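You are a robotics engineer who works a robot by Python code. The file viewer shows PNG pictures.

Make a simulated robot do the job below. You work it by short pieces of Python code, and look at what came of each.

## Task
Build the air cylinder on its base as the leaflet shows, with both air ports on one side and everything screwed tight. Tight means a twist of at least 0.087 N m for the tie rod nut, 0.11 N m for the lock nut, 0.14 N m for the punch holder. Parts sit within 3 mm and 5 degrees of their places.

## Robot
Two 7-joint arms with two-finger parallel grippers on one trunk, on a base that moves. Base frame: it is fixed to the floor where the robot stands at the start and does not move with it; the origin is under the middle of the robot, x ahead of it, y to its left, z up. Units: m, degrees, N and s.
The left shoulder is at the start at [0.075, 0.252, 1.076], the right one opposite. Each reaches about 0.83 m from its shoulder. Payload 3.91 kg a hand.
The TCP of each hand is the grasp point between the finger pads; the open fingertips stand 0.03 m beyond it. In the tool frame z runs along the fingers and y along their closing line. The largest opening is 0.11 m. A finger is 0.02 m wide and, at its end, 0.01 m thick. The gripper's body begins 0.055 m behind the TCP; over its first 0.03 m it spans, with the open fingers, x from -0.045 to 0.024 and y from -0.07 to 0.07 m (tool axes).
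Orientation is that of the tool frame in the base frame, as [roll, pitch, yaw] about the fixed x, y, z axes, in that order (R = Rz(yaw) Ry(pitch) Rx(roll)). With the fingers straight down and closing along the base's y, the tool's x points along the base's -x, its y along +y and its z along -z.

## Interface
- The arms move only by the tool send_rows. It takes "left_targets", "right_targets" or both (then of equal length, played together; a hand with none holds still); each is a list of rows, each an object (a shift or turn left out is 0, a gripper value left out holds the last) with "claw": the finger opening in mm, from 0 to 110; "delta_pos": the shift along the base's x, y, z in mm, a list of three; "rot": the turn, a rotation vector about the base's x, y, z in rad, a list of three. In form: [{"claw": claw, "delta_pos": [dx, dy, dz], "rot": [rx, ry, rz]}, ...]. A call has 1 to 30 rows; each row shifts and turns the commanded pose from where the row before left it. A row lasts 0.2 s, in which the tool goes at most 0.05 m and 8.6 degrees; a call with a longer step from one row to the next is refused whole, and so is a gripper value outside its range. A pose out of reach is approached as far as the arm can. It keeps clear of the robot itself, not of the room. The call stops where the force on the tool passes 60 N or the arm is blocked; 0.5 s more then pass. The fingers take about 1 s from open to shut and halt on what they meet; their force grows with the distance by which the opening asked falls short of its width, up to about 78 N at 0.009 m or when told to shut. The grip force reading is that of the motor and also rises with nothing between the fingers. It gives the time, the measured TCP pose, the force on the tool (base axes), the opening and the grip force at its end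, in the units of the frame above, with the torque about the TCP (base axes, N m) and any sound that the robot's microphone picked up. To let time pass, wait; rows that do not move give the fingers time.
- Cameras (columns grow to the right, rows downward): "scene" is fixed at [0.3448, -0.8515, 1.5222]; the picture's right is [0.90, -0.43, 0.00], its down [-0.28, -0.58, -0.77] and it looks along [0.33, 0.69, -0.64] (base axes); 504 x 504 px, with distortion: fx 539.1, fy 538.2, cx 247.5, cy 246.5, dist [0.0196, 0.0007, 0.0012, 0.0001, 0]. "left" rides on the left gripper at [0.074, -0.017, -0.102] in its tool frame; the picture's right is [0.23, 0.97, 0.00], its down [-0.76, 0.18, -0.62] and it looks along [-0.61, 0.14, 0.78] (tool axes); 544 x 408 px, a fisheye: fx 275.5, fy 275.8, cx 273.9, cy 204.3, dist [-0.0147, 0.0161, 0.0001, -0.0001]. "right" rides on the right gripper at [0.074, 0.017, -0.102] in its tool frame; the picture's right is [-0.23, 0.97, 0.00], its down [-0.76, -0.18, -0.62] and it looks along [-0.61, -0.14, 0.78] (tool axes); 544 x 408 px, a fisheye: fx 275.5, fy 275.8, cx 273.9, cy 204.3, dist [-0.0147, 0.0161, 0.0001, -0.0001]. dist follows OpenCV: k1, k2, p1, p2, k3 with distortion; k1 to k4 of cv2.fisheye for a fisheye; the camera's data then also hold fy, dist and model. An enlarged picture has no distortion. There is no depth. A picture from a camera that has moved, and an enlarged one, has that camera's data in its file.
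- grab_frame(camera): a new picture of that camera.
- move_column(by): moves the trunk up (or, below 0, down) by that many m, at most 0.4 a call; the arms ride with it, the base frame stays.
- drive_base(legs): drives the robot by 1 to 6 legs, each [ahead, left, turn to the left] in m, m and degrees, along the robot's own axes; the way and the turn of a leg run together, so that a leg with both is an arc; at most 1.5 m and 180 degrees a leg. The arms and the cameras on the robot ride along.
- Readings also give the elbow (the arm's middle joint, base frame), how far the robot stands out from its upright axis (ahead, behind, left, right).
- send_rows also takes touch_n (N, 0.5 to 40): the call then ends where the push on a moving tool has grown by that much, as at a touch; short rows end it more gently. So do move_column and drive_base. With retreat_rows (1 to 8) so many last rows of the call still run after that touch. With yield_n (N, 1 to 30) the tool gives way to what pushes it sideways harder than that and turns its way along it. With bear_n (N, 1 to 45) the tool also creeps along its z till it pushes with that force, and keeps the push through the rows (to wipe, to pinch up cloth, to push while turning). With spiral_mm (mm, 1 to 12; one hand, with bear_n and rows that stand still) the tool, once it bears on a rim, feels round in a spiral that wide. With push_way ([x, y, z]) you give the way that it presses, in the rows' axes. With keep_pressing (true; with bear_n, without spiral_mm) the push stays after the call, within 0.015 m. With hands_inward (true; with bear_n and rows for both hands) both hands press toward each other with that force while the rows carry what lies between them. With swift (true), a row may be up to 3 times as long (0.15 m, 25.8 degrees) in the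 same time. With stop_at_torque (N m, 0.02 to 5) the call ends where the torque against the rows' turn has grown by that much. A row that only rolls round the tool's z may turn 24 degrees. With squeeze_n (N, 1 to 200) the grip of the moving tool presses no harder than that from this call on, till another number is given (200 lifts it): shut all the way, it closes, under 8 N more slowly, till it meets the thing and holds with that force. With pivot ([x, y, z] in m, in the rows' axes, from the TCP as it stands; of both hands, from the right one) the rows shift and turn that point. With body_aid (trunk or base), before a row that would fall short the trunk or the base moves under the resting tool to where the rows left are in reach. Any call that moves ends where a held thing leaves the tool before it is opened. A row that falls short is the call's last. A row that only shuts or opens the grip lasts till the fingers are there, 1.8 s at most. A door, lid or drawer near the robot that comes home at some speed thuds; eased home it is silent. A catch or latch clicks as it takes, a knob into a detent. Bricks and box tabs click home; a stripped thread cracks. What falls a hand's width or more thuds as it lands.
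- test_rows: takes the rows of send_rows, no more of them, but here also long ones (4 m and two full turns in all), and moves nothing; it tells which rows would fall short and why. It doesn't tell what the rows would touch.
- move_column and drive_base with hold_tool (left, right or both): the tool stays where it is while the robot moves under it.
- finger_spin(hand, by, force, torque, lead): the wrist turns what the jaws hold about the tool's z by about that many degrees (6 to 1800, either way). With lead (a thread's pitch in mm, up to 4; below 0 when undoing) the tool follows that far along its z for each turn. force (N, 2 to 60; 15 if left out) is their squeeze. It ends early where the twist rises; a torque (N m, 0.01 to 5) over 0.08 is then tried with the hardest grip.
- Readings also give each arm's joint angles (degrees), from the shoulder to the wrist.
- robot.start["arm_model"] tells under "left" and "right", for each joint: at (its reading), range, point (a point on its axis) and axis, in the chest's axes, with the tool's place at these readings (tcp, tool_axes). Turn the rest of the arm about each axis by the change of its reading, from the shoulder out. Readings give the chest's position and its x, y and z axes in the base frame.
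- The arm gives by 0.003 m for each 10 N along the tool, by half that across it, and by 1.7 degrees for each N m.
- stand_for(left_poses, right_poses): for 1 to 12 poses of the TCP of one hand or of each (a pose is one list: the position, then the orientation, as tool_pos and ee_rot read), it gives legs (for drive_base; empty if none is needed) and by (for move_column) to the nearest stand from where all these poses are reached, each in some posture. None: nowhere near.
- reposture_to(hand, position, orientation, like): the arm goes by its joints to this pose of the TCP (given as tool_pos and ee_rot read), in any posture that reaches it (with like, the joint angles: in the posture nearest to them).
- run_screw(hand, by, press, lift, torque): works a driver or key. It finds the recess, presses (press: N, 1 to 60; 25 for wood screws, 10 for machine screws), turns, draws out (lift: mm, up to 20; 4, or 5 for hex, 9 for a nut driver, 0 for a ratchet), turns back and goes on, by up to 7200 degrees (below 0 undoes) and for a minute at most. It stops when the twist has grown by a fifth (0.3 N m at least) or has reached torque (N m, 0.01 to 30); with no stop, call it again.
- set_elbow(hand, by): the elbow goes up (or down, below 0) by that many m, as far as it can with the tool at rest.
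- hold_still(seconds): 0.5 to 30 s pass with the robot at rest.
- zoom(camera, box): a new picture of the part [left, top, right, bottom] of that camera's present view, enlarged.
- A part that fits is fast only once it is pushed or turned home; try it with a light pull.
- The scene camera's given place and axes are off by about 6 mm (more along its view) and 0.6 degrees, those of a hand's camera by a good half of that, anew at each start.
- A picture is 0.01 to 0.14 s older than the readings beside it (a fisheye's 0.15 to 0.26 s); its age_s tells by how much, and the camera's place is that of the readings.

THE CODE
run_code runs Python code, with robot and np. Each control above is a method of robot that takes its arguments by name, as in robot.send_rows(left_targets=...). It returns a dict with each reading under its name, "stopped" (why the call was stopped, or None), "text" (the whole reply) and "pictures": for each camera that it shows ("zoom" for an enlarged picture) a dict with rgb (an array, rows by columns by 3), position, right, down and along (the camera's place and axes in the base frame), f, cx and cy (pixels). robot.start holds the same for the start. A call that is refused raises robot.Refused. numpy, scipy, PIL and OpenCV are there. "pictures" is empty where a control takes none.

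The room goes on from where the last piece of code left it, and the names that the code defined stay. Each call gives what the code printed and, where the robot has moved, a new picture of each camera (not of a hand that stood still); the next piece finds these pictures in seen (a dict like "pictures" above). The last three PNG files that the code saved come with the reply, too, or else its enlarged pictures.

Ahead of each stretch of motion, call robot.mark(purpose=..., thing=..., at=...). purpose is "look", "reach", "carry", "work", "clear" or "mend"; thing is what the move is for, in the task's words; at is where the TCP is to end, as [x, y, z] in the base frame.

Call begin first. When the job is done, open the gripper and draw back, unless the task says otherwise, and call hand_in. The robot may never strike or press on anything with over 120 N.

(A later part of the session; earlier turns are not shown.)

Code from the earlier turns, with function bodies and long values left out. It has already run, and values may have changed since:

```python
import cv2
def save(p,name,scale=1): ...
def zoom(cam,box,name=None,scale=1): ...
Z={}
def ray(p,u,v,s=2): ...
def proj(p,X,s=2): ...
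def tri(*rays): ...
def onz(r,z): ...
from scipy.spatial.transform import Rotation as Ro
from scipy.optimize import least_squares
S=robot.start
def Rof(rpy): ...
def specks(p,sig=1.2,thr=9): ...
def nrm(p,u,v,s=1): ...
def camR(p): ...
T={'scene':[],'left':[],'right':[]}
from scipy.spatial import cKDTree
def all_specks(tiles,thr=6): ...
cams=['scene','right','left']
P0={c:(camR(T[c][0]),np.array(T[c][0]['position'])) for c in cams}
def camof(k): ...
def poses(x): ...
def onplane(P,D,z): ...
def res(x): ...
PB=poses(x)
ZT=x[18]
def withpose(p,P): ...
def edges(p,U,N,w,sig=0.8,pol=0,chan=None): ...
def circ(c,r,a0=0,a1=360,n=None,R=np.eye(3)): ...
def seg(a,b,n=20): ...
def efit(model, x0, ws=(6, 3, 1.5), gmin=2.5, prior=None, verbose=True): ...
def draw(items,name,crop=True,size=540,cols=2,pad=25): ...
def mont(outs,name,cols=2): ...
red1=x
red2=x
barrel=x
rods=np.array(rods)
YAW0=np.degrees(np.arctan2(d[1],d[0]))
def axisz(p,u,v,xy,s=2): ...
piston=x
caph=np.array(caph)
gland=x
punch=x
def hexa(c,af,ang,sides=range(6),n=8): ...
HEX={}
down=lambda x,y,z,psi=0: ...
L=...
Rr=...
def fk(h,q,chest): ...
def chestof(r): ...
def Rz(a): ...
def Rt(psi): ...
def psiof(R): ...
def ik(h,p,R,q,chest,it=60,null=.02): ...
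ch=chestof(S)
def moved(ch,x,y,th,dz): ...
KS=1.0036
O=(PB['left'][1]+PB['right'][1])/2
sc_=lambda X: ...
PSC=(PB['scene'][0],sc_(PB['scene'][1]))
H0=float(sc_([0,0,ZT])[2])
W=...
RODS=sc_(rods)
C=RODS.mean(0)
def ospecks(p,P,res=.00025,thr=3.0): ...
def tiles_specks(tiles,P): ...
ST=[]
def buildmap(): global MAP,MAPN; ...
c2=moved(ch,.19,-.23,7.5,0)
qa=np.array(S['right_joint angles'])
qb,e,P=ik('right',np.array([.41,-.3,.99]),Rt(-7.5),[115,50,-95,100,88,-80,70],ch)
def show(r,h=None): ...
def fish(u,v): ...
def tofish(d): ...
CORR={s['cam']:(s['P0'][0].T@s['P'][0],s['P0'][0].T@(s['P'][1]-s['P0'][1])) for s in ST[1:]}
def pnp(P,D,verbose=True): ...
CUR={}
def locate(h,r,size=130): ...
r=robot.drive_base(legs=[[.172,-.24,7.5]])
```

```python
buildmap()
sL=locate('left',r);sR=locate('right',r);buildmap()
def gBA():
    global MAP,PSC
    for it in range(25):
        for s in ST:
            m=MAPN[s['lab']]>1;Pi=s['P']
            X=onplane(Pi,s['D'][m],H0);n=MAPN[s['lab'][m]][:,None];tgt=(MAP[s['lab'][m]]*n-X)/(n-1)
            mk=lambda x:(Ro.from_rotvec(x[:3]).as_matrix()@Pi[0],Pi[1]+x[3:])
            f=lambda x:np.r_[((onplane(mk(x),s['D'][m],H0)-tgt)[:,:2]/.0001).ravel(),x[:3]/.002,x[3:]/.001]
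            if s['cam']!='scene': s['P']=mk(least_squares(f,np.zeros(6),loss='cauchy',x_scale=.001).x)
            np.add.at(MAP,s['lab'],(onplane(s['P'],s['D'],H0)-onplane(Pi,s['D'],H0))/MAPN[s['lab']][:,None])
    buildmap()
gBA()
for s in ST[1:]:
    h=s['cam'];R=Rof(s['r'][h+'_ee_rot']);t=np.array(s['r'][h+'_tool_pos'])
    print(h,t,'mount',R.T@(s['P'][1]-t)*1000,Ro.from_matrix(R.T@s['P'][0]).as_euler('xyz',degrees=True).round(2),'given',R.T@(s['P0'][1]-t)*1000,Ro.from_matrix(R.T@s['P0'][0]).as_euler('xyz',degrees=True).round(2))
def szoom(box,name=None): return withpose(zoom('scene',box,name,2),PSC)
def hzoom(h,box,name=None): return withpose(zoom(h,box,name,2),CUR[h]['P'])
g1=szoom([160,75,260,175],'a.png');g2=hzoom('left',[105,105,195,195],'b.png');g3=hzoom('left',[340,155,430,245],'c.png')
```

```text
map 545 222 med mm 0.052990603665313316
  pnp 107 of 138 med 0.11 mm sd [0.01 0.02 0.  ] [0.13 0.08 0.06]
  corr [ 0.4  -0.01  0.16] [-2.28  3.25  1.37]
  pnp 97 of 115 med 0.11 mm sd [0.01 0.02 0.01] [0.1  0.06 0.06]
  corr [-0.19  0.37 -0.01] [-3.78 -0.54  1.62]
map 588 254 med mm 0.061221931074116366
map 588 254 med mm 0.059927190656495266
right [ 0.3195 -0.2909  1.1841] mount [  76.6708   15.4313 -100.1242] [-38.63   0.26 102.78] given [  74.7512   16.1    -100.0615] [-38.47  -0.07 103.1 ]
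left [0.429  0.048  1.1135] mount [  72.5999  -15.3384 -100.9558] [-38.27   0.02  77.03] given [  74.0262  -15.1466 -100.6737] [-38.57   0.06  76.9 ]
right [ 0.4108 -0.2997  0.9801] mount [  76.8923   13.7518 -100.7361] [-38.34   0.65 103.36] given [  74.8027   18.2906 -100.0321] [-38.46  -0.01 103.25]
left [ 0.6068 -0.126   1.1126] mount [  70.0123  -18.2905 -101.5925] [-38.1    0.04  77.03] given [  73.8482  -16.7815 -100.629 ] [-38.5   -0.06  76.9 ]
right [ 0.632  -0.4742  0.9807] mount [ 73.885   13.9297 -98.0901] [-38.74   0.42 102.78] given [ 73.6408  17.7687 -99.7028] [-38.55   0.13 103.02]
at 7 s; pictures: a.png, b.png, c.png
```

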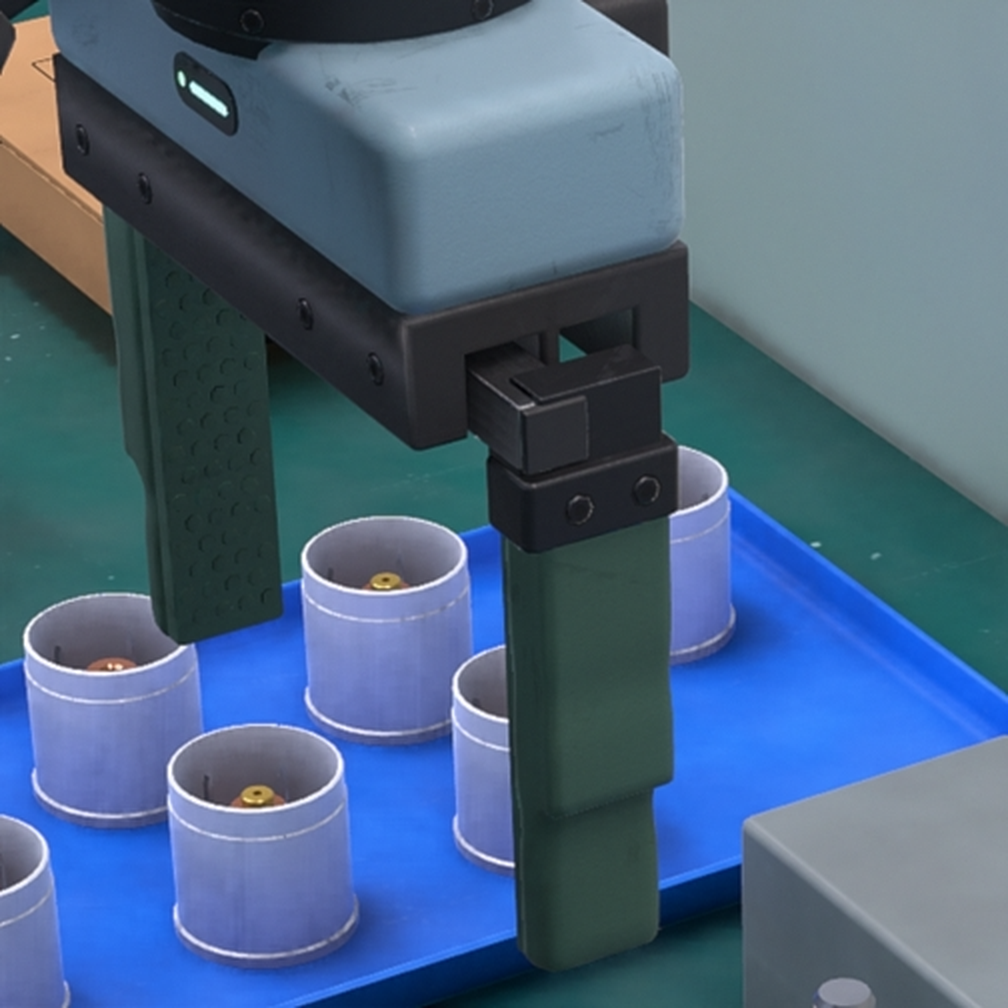

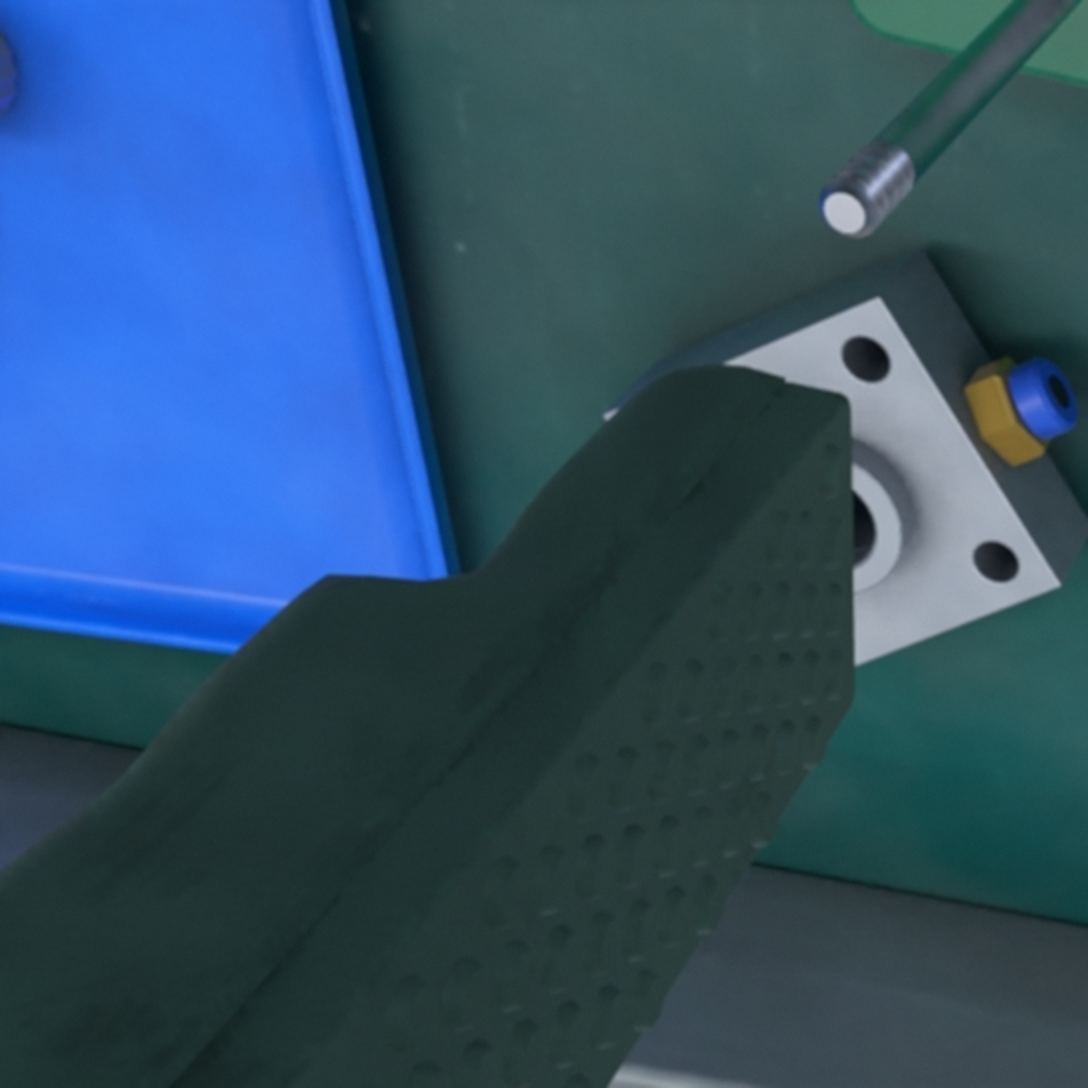

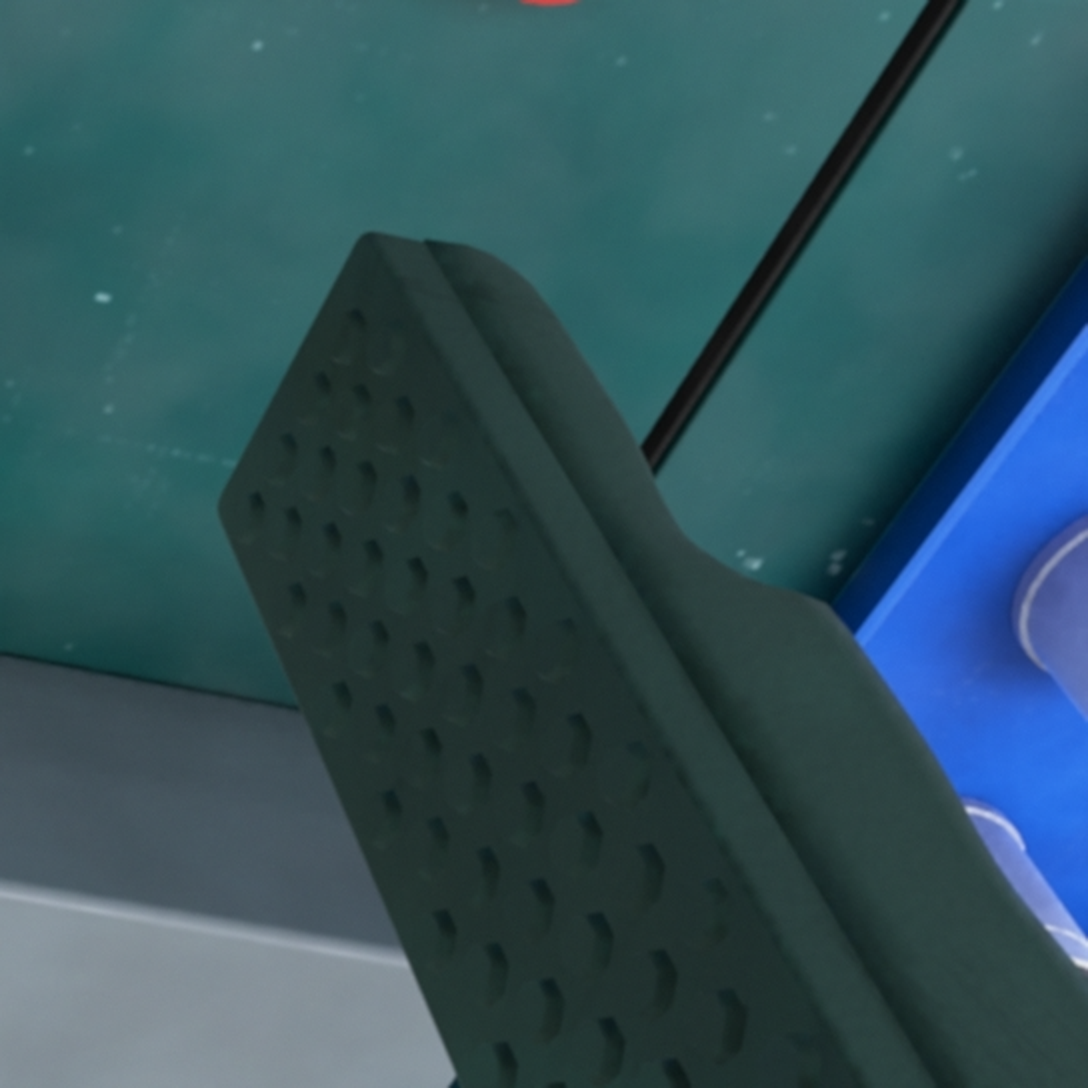

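```python
MOUNT={}
def calmount(h,ob,op):
    Rm=Ro.from_matrix([Rof(s['r'][h+'_ee_rot']).T@s['P'][0] for s in ST if s['cam']==h]).mean().as_matrix()
    def f(x):
        R=Ro.from_rotvec(x[4:7]).as_matrix()@Rm
        return np.r_[np.concatenate([np.cross(R.T@(np.array([sx*x[3],sy*op/2,.03])-x[:3]),d)/.0001 for d,sx,sy in ob]),x[4:7]/np.radians(.15)]
    s=least_squares(f,[.074,0,-.1,.01,0,0,0],x_scale=.001);print(h,s.x[:4]*1000,np.degrees(s.x[4:]),abs(s.fun).max())
    MOUNT[h]=(Ro.from_rotvec(s.x[4:7]).as_matrix()@Rm,s.x[:3])
obL=[(nrm(g2,850,397,2),1,-1),(nrm(g2,855,700,2),-1,-1),(nrm(g3,365,230,2),1,1),(nrm(g3,217,508,2),-1,1)]
calmount('left',obL,.11)
def tool(h,P=None):
    P=P or CUR[h]['P'];R=P[0]@MOUNT[h][0].T;return P[1]-R@MOUNT[h][1],R
t,R=tool('left');print(t,psiof(R),R[:,2])
for a,b in (((186,644),(365,230)),((283,615),(217,508))):
    X,e=tri(ray(g1,*a),ray(g3,*b));print(R.T@(X-t)*1000,np.array(e)*1000)
def ontool(p,u,v,ax,val):
    o,d=ray(p,u,v);o=R.T@(o-t);d=R.T@d;return (o+d*(val-o[ax])/d[ax])*1000
print('body corner',ontool(g1,415,450,0,.024),ontool(g1,63,168,0,.024),ontool(g1,690,374,0,-.024))
for y in(-.07,-.073):print('clamp',ontool(g1,528,553,1,y),ontool(g1,678,512,1,y),ontool(g1,528,485,1,y))
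print('step',ontool(g1,552,815,1,-.069),ontool(g1,672,782,1,-.069))
print('profile',[ontool(g2,u,v,0,.01).round(1) for u,v in((700,368),(560,470),(470,575),(325,577),(0,875))])
g4=hzoom('right',[115,160,205,250],'b.png');g5=hzoom('right',[350,115,440,205],'c.png')
```

```text
left [ 70.1811 -16.0179 -97.2177   9.5144] [ 0.0478 -0.0006 -0.0216] 0.4865591475637122
[ 0.6071 -0.1282  1.1169] 7.474397745649087 [ 0.0002  0.0007 -1.    ]
[10.204  54.7735 29.5683] [0.4198 0.4198]
[-7.9415 54.3392 28.9144] [0.818 0.818]
body corner [ 24.     -54.4387 -54.8003] [ 24.      56.1158 -55.1512] [-24.     -49.8436 -52.113 ]
clamp [ 15.1522 -70.     -43.265 ] [ -9.5275 -70.     -42.8581] [ 14.7414 -70.     -53.6108]
clamp [ 16.8192 -73.     -45.054 ] [ -7.7386 -73.     -44.6492] [ 16.4105 -73.     -55.3488]
step [ 12.2503 -69.       0.2062] [ -8.2394 -69.       1.0056]
profile [array([ 10. , -62.4,  28.6]), array([ 10. , -64. ,  14.4]), array([ 10. , -63.5,   3.1]), array([ 10. , -68.5,   0.5]), array([ 10. , -68.6, -23.7])]
at 7 s; pictures: b.png, c.png
```

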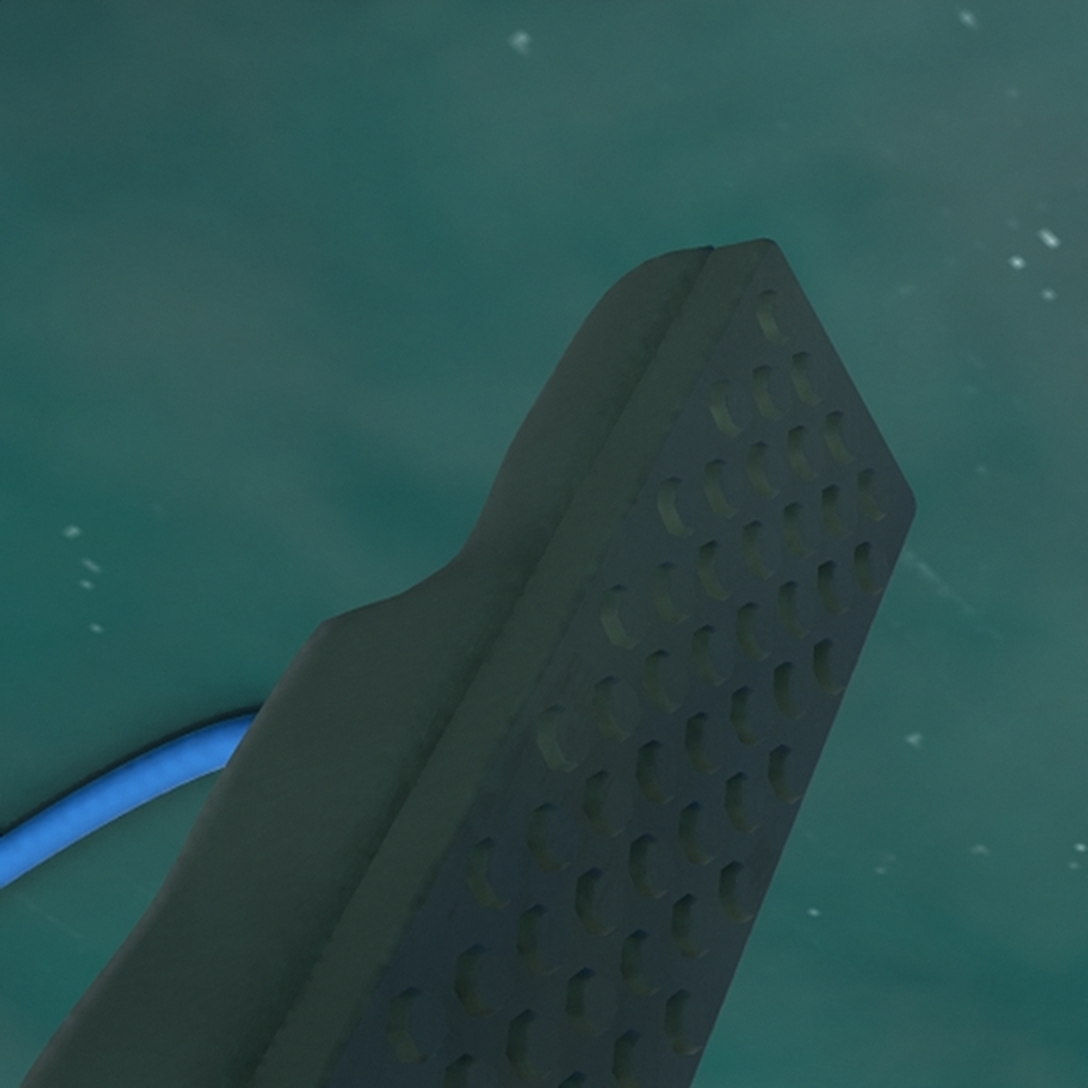

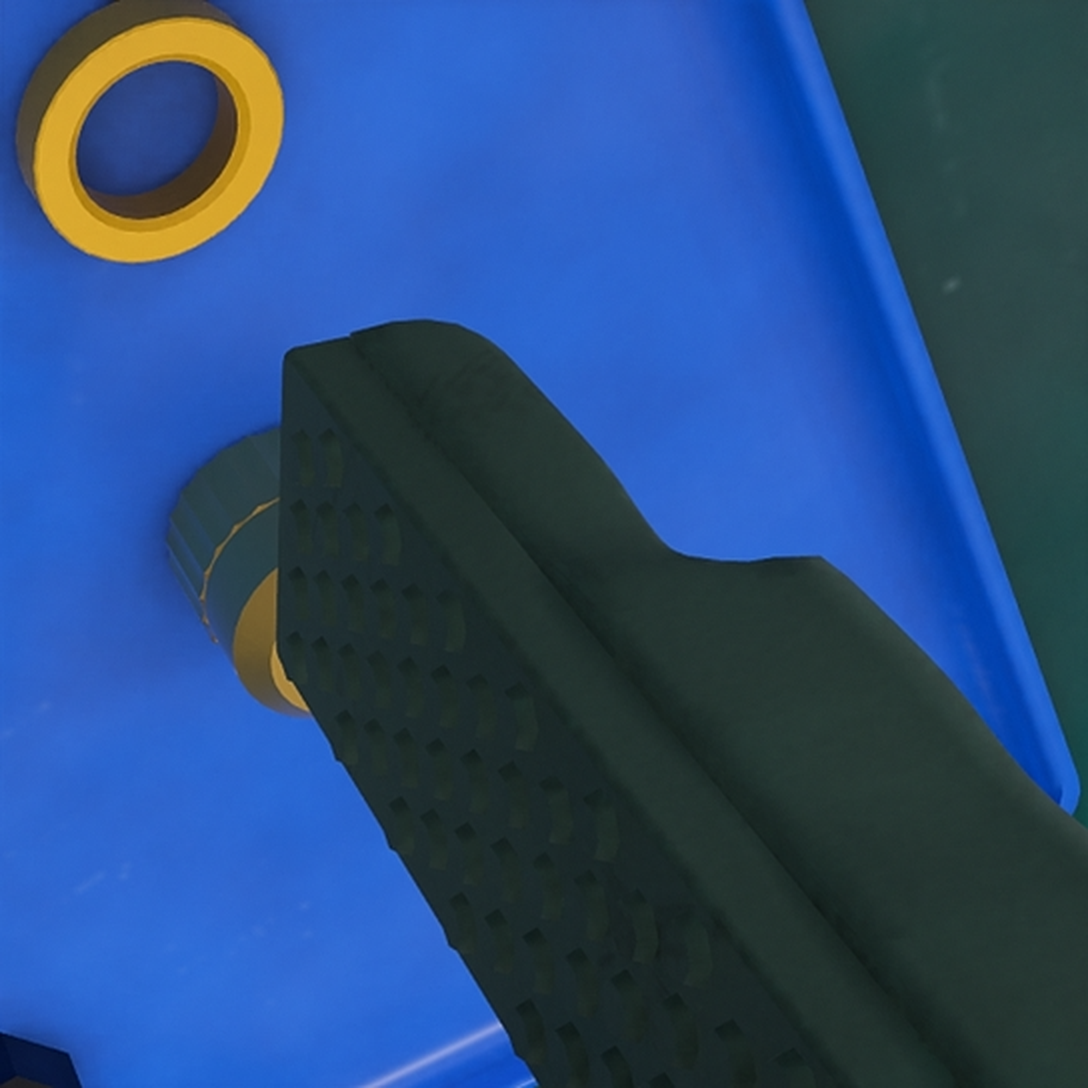

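```python
from scipy.sparse import lil_matrix
def boxat(h,X,size=90):
    if h=='scene':
        d=(np.asarray(X)-PSC[1])@PSC[0];u=np.array([247.5+539.1*d[0]/d[2],246.5+538.2*d[1]/d[2]]);lim=[504,504]
    else:
        P=CUR[h]['P'];u=tofish((np.asarray(X)-P[1])@P[0]);lim=[544,408]
    lo=np.clip(np.round(u-size/2),0,np.array(lim)-size);return [*lo,*(lo+size)]
def look(h,X,size=None,name=None):
    if h=='scene': return szoom(boxat(h,X,size or 84),name)
    return hzoom(h,boxat(h,X,size or 90),name)
def tipobs(p,ids=range(4)):
    out={};items=[]
    for i in ids:
        u=proj(p,RODS[i],1)
        if u.min()<20 or u.max()>p['rgb'].shape[0]-20: continue
        m=lambda x:[(p,circ([x[0],x[1],RODS[i][2]],x[2]),{})]
        x=efit(m,[*RODS[i][:2],.002],ws=(2,1.5,1),verbose=False);items+=m(x)
        print('  tip',i,((x[:2]-RODS[i][:2])*1000).round(2),round(x[2]*1000,2))
        out[i]=nrm(p,*proj(p,[x[0],x[1],RODS[i][2]],1))
    return out,items
ST[0]['tips'],_=tipobs(withpose(Z['sb'],PSC));ST[1]['tips'],_=tipobs(withpose(Z['rb'],ST[1]['P']))
p=look('left',C);sL['tips'],it=tipobs(p);draw(it,'a.png',size=800)
def fullBA():
    global MAP,PSC,RODS,C,YAW0
    ids=np.nonzero(MAPN>1)[0];ix=-np.ones(len(MAP),int);ix[ids]=np.arange(len(ids));n=len(ST)
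    def rodsof(y): return np.array([[y[0],y[1],y[2]]+Rz(np.degrees(y[3]))@np.array(v)*.019 for v in([-1,1,0],[-1,-1,0],[1,-1,0],[1,1,0])])
    def un(x): return [(Ro.from_rotvec(x[6*i:6*i+3]).as_matrix()@s['P'][0],s['P'][1]+x[6*i+3:6*i+6]) for i,s in enumerate(ST)],rodsof(x[6*n:6*n+4]),x[6*n+4:].reshape(-1,2)
    def f(x,sp=None):
        Ps,Rd,M=un(x);r=[];k=0
        for i,(s,P) in enumerate(zip(ST,Ps)):
            m=ix[s['lab']]>=0;j=ix[s['lab']][m]
            r.append(((onplane(P,s['D'][m],H0)[:,:2]-M[j])/.0001).ravel())
            if sp is not None:
                for jj in j: sp.append((k,2,6*i,6));sp.append((k,2,6*n+4+2*jj,2));k+=2
            for a,d in s.get('tips',{}).items():
                r.append(np.cross((Rd[a]-P[1])@P[0],d)/.00004)
                if sp is not None: sp.append((k,3,6*i,6));sp.append((k,3,6*n,4));k+=3
        r.append(((M-MAP[ids,:2])/.003).ravel())
        if sp is not None:
            for jj in range(2*len(ids)): sp.append((k+jj,1,6*n+4+jj,1))
        return np.concatenate(r)
    x0=np.r_[np.zeros(6*n),C,np.radians(YAW0),MAP[ids,:2].ravel()];sp=[];r0=f(x0,sp);J=lil_matrix((len(r0),len(x0)),dtype=int)
    for a,b,c,d in sp: J[a:a+b,c:c+d]=1
    from scipy.optimize._numdiff import approx_derivative
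    from scipy.sparse.linalg import spsolve
    from scipy.sparse import diags
    x=x0.copy()
    for it in range(14):
        rr=f(x);w=1/(1+(rr/(8 if it<3 else 1.5))**2);Jx=approx_derivative(f,x,method='2-point',abs_step=1e-7,sparsity=J.tocsr())
        x=x-spsolve((Jx.T@diags(w)@Jx).tocsc(),Jx.T@(w*rr))
    Ps,RODS,M=un(x);print('shifts mm',(x[:6*n].reshape(-1,6)[:,3:]*1000).round(2).tolist())
    for s,P in zip(ST,Ps):
        s['P']=P
        if 'tips' in s: print(s['cam'],[round(1000*float(np.linalg.norm(np.cross((RODS[a]-P[1])@P[0],d))),2) for a,d in s['tips'].items()])
    PSC=ST[0]['P'];C=RODS.mean(0);YAW0=np.degrees(x[6*n+3]);buildmap();print(C,C[2]-H0,YAW0)
fullBA()
calmount('left',obL,.11)
obR=[(nrm(g4,773,236,2),1,-1),(nrm(g4,918,505,2),-1,-1),(nrm(g5,284,352,2),1,1),(nrm(g5,277,652,2),-1,1)]
calmount('right',obR,.11)
t,R=tool('left');print(t,psiof(R),R[:,2]);print(tool('right'))
g1=withpose(g1,PSC);g3=withpose(g3,sL['P']);g2=withpose(g2,sL['P'])
for a,b in (((186,644),(365,230)),((283,615),(217,508))):
    X,e=tri(ray(g1,*a),ray(g3,*b));print(R.T@(X-t)*1000,np.array(e)*1000)
```

```text
tip 0 [0.04 0.04] 2.0
  tip 1 [0.05 0.04] 2.03
  tip 2 [0.08 0.06] 2.01
  tip 3 [0.06 0.05] 2.0
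  tip 0 [-0.06 -0.05] 1.98
  tip 1 [-0.09 -0.05] 1.97
  tip 2 [-0.12 -0.07] 1.98
  tip 3 [-0.13 -0.07] 1.97
  tip 0 [-0.05  0.11] 2.05
  tip 1 [-0.03  0.08] 2.05
  tip 2 [-0.02  0.05] 2.05
  tip 3 [-0.04  0.09] 2.05
shifts mm [[-0.3, 0.31, -0.21], [-0.02, 0.17, -0.25], [0.01, -0.15, -0.15], [0.02, 0.06, -0.15], [-0.05, -0.09, -0.14], [0.02, 0.1, -0.07]]
scene [0.04, 0.07, 0.08, 0.06]
right [0.04, 0.02, 0.07, 0.07]
left [0.02, 0.01, 0.01, 0.01]
map 588 254 med mm 0.05866618455086833
[ 0.6277 -0.2007  0.9624] 0.16037644892899638 7.356941565010925
left [ 70.2024 -16.0334 -97.2025   9.5151] [ 0.0484 -0.0002 -0.0218] 0.49414553962004965
right [ 74.3743  15.0015 -95.2065   9.4558] [ 0.0739 -0.0001 -0.1868] 1.2454919842019274
[ 0.6071 -0.1283  1.1168] 7.472537339546523 [ 0.0002  0.0007 -1.    ]
(array([ 0.6325, -0.4753,  0.9837]), array([[-0.9767,  0.2145,  0.0006],
       [ 0.2145,  0.9767, -0.0017],
       [-0.0009, -0.0015, -1.    ]]))
[10.3013 54.7157 29.4604] [0.4619 0.4619]
[-7.8178 54.2631 28.7825] [0.8542 0.8542]
at 7 s; pictures: a.png
```

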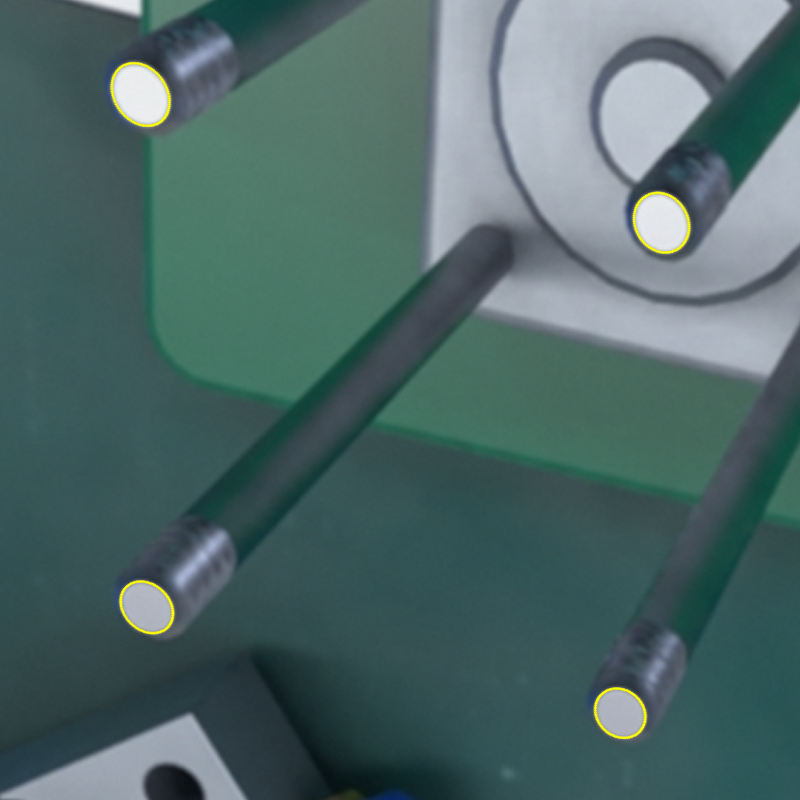

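```python
def fingermodel(h,op,hw=.0095):
    t,R=tool(h);L=[]
    for sy in(-1,1):
        P=lambda x,z,e=0:t+R@np.array([x,sy*(op/2+e),z])
        L+=[seg(P(hw,.03),P(-hw,.03),8),seg(P(hw,.03),P(hw,0),8),seg(P(-hw,.03),P(-hw,0),8)]
    return np.vstack([a for a,b in L]),np.vstack([b for a,b in L])
p=look('scene',t+[0,0,.005]);q=hzoom('left',[340,155,430,245])
save(p,'a.png',3)
draw([(p,fingermodel('left',.11),{}),(q,fingermodel('left',.11),{})],'b.png',size=800)
```

```text
at 7 s; pictures: a.png, b.png
```

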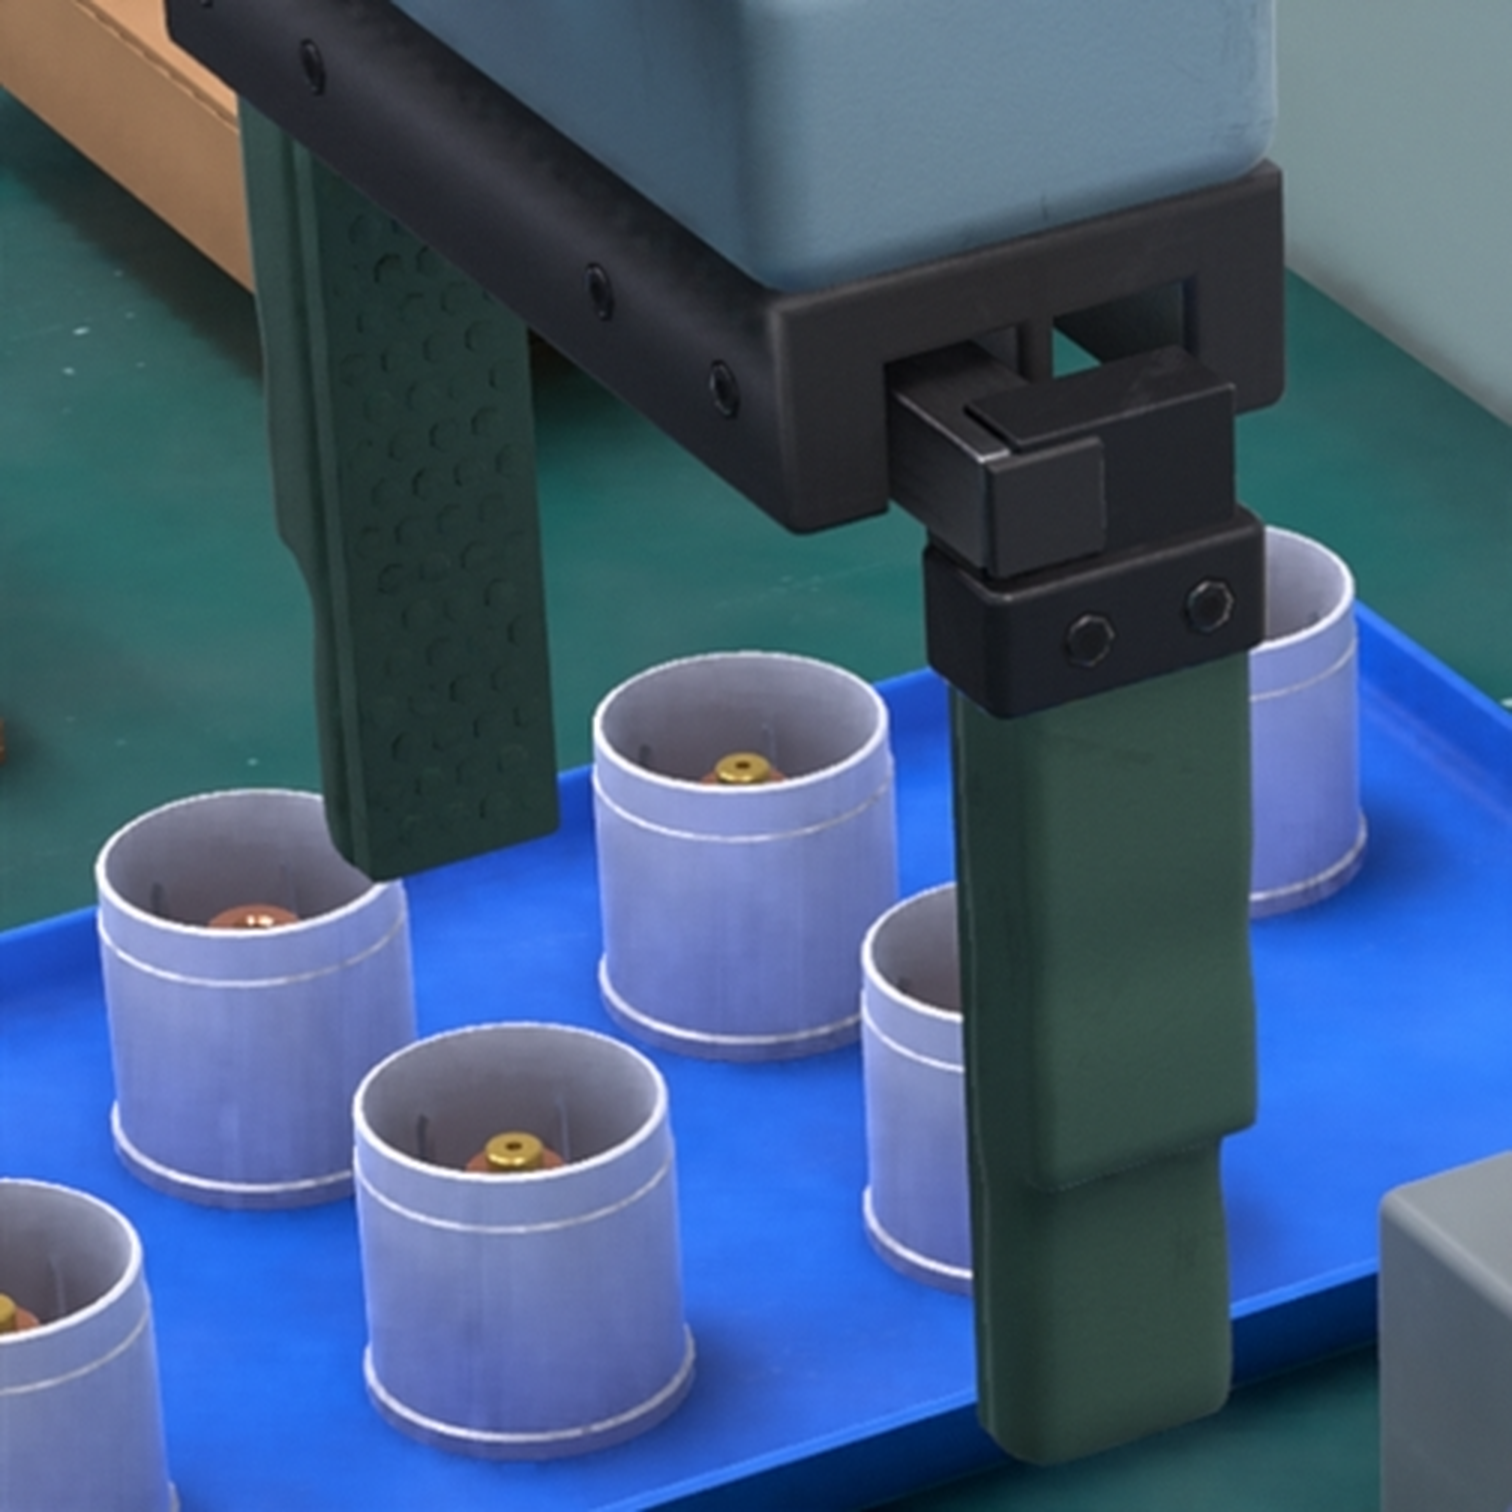

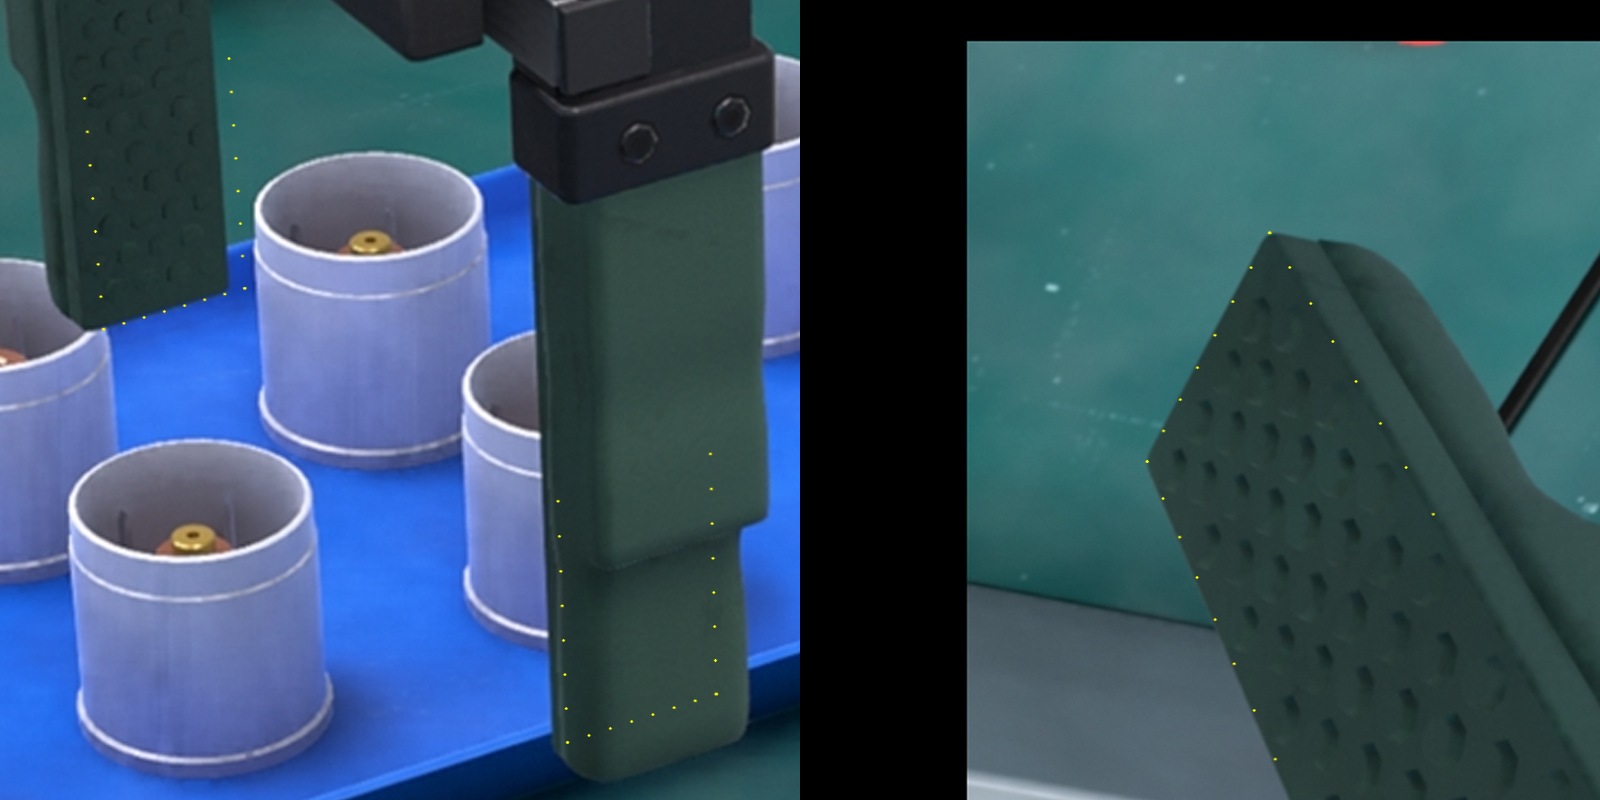

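```python
print(p['age_s'],q['age_s'])
r=robot.hold_still(seconds=.5);show(r)
t_old=t.copy()
sL2=locate('left',r);t,R=tool('left');print(t,(t-t_old)*1000,psiof(R),R[:,2])
p2=look('scene',t_old+[0,0,.005]);print(p2['age_s'])
_=tipobs(look('left',C));_=tipobs(look('scene',C))
draw([(p,fingermodel('left',.11),{}),(p2,fingermodel('left',.11),{})],'b.png',size=700)
```

```text
0.114 0.258
left t 7.7 [0.6086, -0.1279, 1.1121] [-180.0, 0.1, -172.5] F [0.1, -0.5, -0.2] T [0.0, -0.01, 0.03] op 0.1101 0.1 q [135.1, 16.8, -66.2, 97.5, -71.8, 114.9, -92.4]
right t 7.7 [0.633, -0.4743, 0.9784] [-179.9, -0.2, 167.6] F [0.5, 0.1, -0.2] T [-0.01, 0.05, -0.03] op 0.1098 0.0 q [127.7, 66.1, -79.1, 124.5, 101.8, -102.2, 79.7]
  pnp 117 of 178 med 0.09 mm sd [0.01 0.01 0.  ] [0.11 0.07 0.05]
  corr [ 0.31 -0.1   0.  ] [-0.87  1.44  1.09]
[ 0.6054 -0.1267  1.117 ] [-1.6933  1.5589  0.2879] 7.454341831768904 [ 0.0018 -0.0006 -1.    ]
0.124
  tip 0 [-0.07  0.08] 2.06
  tip 1 [-0.04  0.07] 2.08
  tip 2 [-0.03  0.07] 2.05
  tip 3 [-0.05  0.08] 2.05
  tip 0 [0.03 0.07] 2.01
  tip 1 [0.03 0.11] 1.99
  tip 2 [0.04 0.09] 1.99
  tip 3 [0.05 0.1 ] 1.99
at 8 s; pictures: scene, b.png
```

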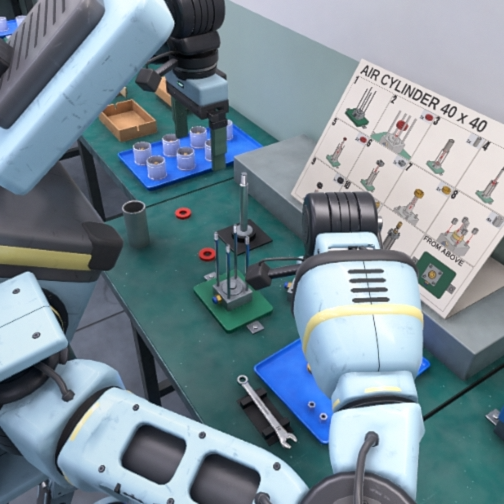

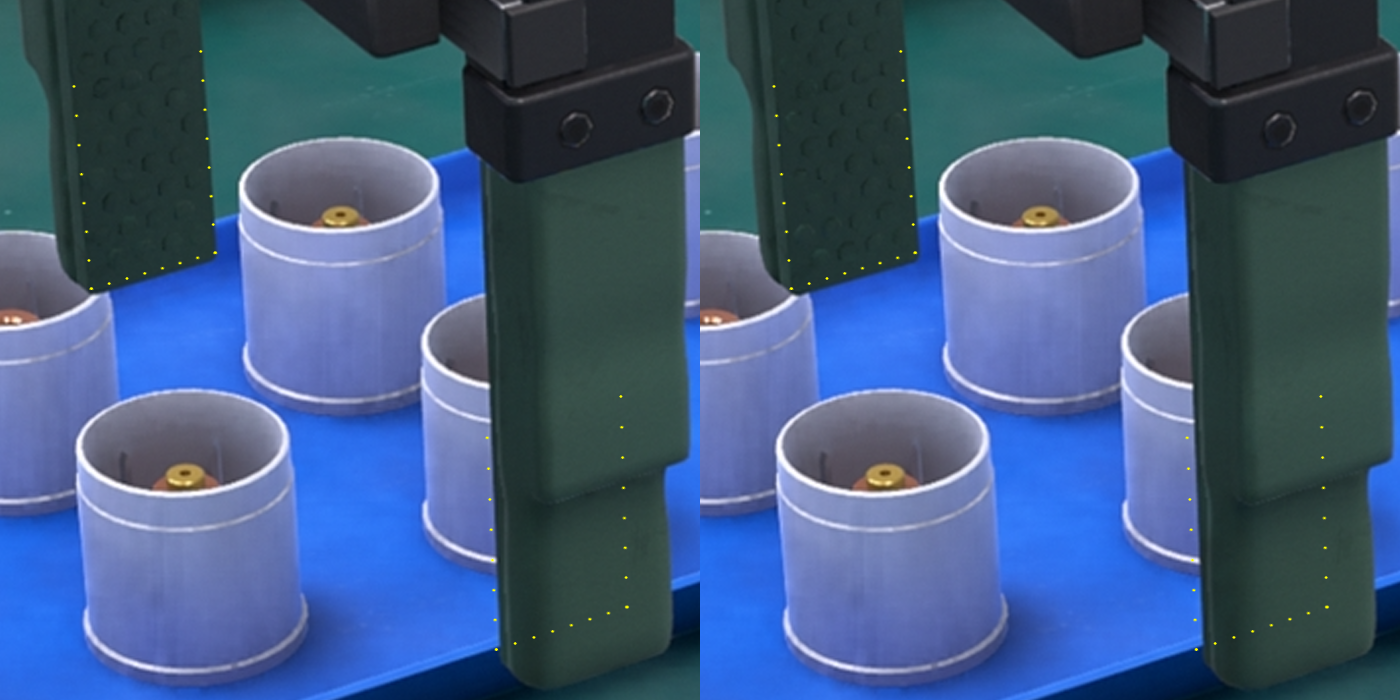

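```python
def mm_(x):
    t,R=tool('left');c=CUR['left']['P'][1];P=lambda a,z:c+x[0]*(t+R@np.array([a,.055,z])-c)+R@[x[1],0,0]
    return [(p2,seg(P(.006,.03),P(-.008,.03),15),{}),(p2,seg(P(-.0095,.029),P(-.0096,.022),10),{})]
x=efit(mm_,[1,0],ws=(3,1.5));print(x,x[0]*110)
OPV=.11*x[0]
sR2=locate('right',r);buildmap()
calmount('left',obL,OPV);calmount('right',obR,OPV)
print(tool('left'),tool('right'))
CMD={h:tool(h) for h in('left','right')}
from scipy.spatial.transform import Slerp
def path(h,wps,v=.04,w=8.,blend=.03,start=None):
    """wps: list of (pos,R or psi or None,claw or None); rounded corners, eased ends"""
    p0,R0=start or CMD[h];Ps=[np.array(p0)];Rs=[R0];cl=[None]
    for p,R,c in wps:
        Ps.append(np.array(p,float));Rs.append(Rs[-1] if R is None else (Rt(R) if np.isscalar(R) else R));cl.append(c)
    RR=Ro.from_matrix(Rs)
    Ls=[max(np.linalg.norm(Ps[i+1]-Ps[i])/v,np.degrees((RR[i+1]*RR[i].inv()).magnitude())/w,1e-6) for i in range(len(wps))]
    k=np.r_[0,np.cumsum(Ls)];sl=Slerp(k,RR);Pa=np.array(Ps)
    lin=lambda s:np.array([np.interp(s,k,Pa[:,j]) for j in range(3)])
    def pos(s):
        for i in range(1,len(Ps)-1):
            a=min(.5,blend/max(np.linalg.norm(Ps[i]-Ps[i-1]),1e-9))*Ls[i-1];b=min(.5,blend/max(np.linalg.norm(Ps[i+1]-Ps[i]),1e-9))*Ls[i]
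            if k[i]-a<s<k[i]+b:
                u=(s-k[i]+a)/(a+b);return (1-u)**2*lin(k[i]-a)+2*u*(1-u)*Ps[i]+u*u*lin(k[i]+b)
        return lin(s)
    n=int(np.ceil(k[-1]+1.0)) if k[-1]>.6 else 1
    wt=np.ones(n)
    if n>1: wt[0]=.6;wt[-1]=.4
    ss=np.r_[0,np.cumsum(wt)]/wt.sum()*k[-1];ss[-1]=k[-1];rows=[]
    for a,b in zip(ss[:-1],ss[1:]):
        row={'delta_pos':[float(z) for z in (pos(b)-pos(a))*1000],'rot':[float(z) for z in (sl(b)*sl(a).inv()).as_rotvec()]}
        i=min(len(wps),int(np.searchsorted(k,(a+b)/2)))
        if cl[i] is not None: row['claw']=float(cl[i])
        rows.append(row)
    return rows,(Ps[-1],Rs[-1])
STILL={'delta_pos':[0,0,0]}
LOG=[]
def send(h,rows,quiet=False,**kw):
    global r
    r=robot.send_rows(**{h+'_targets':rows},**kw);LOG.append({k:v for k,v in r.items() if k!='pictures'})
    if not quiet or r['stopped']: show(r,h)
    extra=[l for l in r['text'].split('\n') if not l.startswith(('time','left_','right_','trunk travel','robot x','stands out','chest'))]
    if extra: print('   >>',extra)
    return r
def go(h,wps,still=2,v=.04,w=8.,blend=.03,**kw):
    rows,end=path(h,wps,v,w,blend);send(h,rows+[STILL]*still,**kw);CMD[h]=end;return r
def sync(h):
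    locate(h,r);t,R=tool(h);e=(t-CMD[h][0])*1000;er=np.degrees(Ro.from_matrix(R@CMD[h][1].T).as_rotvec())
    print('  tool',t,'tip h %.1f'%((t[2]-.03-H0)*1000),'psi %.2f'%psiof(R),'err mm',e.round(2),'deg',er.round(2),'read-map',((r[h+'_tool_pos']-t)*1000).round(1));CMD[h]=(t,R);return t,R
def at(xy,htip): return np.array([xy[0],xy[1],H0+htip/1000+.03])
rows,_=path('left',[(at(W['red1'],70),YAW0,50),(at(W['red1'],22),None,None)])
print(len(rows));print(robot.test_rows(left_targets=rows)['text'])
```

```text
n 13 of 25 med px 0.25
[ 1.0078 -0.0003] 110.85688246218186
  pnp 111 of 127 med 0.08 mm sd [0.01 0.01 0.01] [0.08 0.06 0.05]
  corr [-0.16  0.57 -0.04] [-3.58 -1.22 -0.63]
map 658 276 med mm 0.06177757955000616
left [ 70.7543 -16.0707 -98.2101   9.5897] [ 0.0438 -0.0004 -0.0162] 0.4673898503185919
right [ 75.138   15.109  -96.0746   9.5364] [ 0.0493  0.0032 -0.1451] 0.9673222367089366
(array([ 0.6059, -0.1266,  1.116 ]), array([[-0.9915, -0.13  ,  0.0017],
       [-0.13  ,  0.9915, -0.0001],
       [-0.0017, -0.0003, -1.    ]])) (array([ 0.6319, -0.4744,  0.9833]), array([[-0.9767,  0.2147,  0.0006],
       [ 0.2147,  0.9767, -0.0024],
       [-0.001 , -0.0022, -1.    ]]))
8
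every row is in reach
at 8 s; pictures: scene, 113_zoom.png, 114_zoom.png, 115_zoom.png
```

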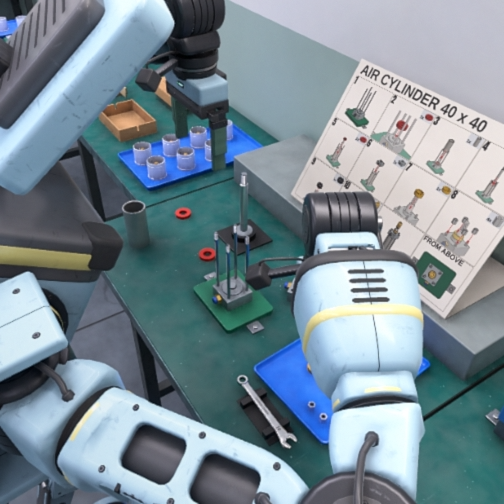

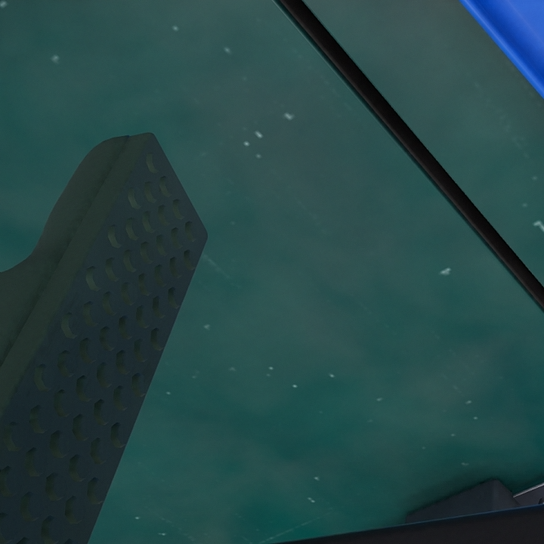

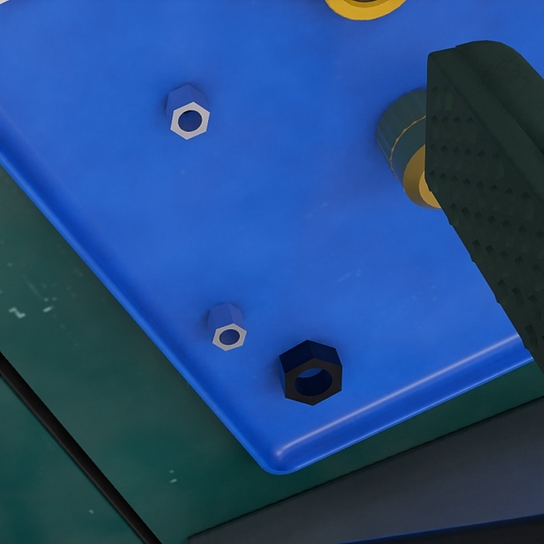

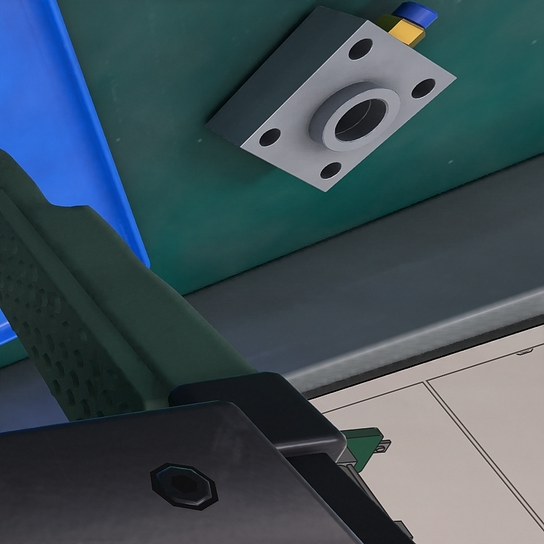

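```python
robot.mark(purpose='reach',thing='red bumper ring',at=list(at(W['red1'],3)))
go('left',[(at(W['red1'],165),YAW0,50),(at(W['red1'],18),None,None)],blend=.05)
t,R=sync('left')
p=look('left',W['red1'],110);q=look('scene',W['red1']+[0,0,.02])
m=lambda x:[(p,circ([x[0],x[1],H0+.0078],x[2]),{})]
x=efit(m,[*W['red1'][:2],.017]);print((x[:2]-W['red1'][:2])*1000,x[2])
draw(m(x)+[(q,fingermodel('left',r['left_opening']+.0008),{})],'a.png',size=700)
```

```text
left t 10.1 [0.636, -0.0607, 0.8465] [179.9, 0.2, -172.5] F [-0.1, -0.4, 0.7] T [0.0, 0.02, 0.0] op 0.0497 0.0 q [119.8, 31.9, -95.0, 109.5, -93.3, 85.0, -102.1]
   >> ["left joints allow a turn about the tool's z of: [70.0, -270.0]"]
  pnp 47 of 116 med 0.05 mm sd [0.01 0.02 0.01] [0.06 0.05 0.04]
  corr [ 0.3  -0.15  0.04] [-0.34  2.33  2.54]
  tool [ 0.6351 -0.0605  0.8498] tip h 17.8 psi 7.45 err mm [ 0.13 -0.1  -0.16] deg [ 0.11 -0.09  0.1 ] read-map [ 0.9 -0.2 -3.3]
   n 89 of 90 med px 0.17
[-0.1374 -0.1093] 0.016977157974305487
at 10 s; pictures: scene, left, a.png
```

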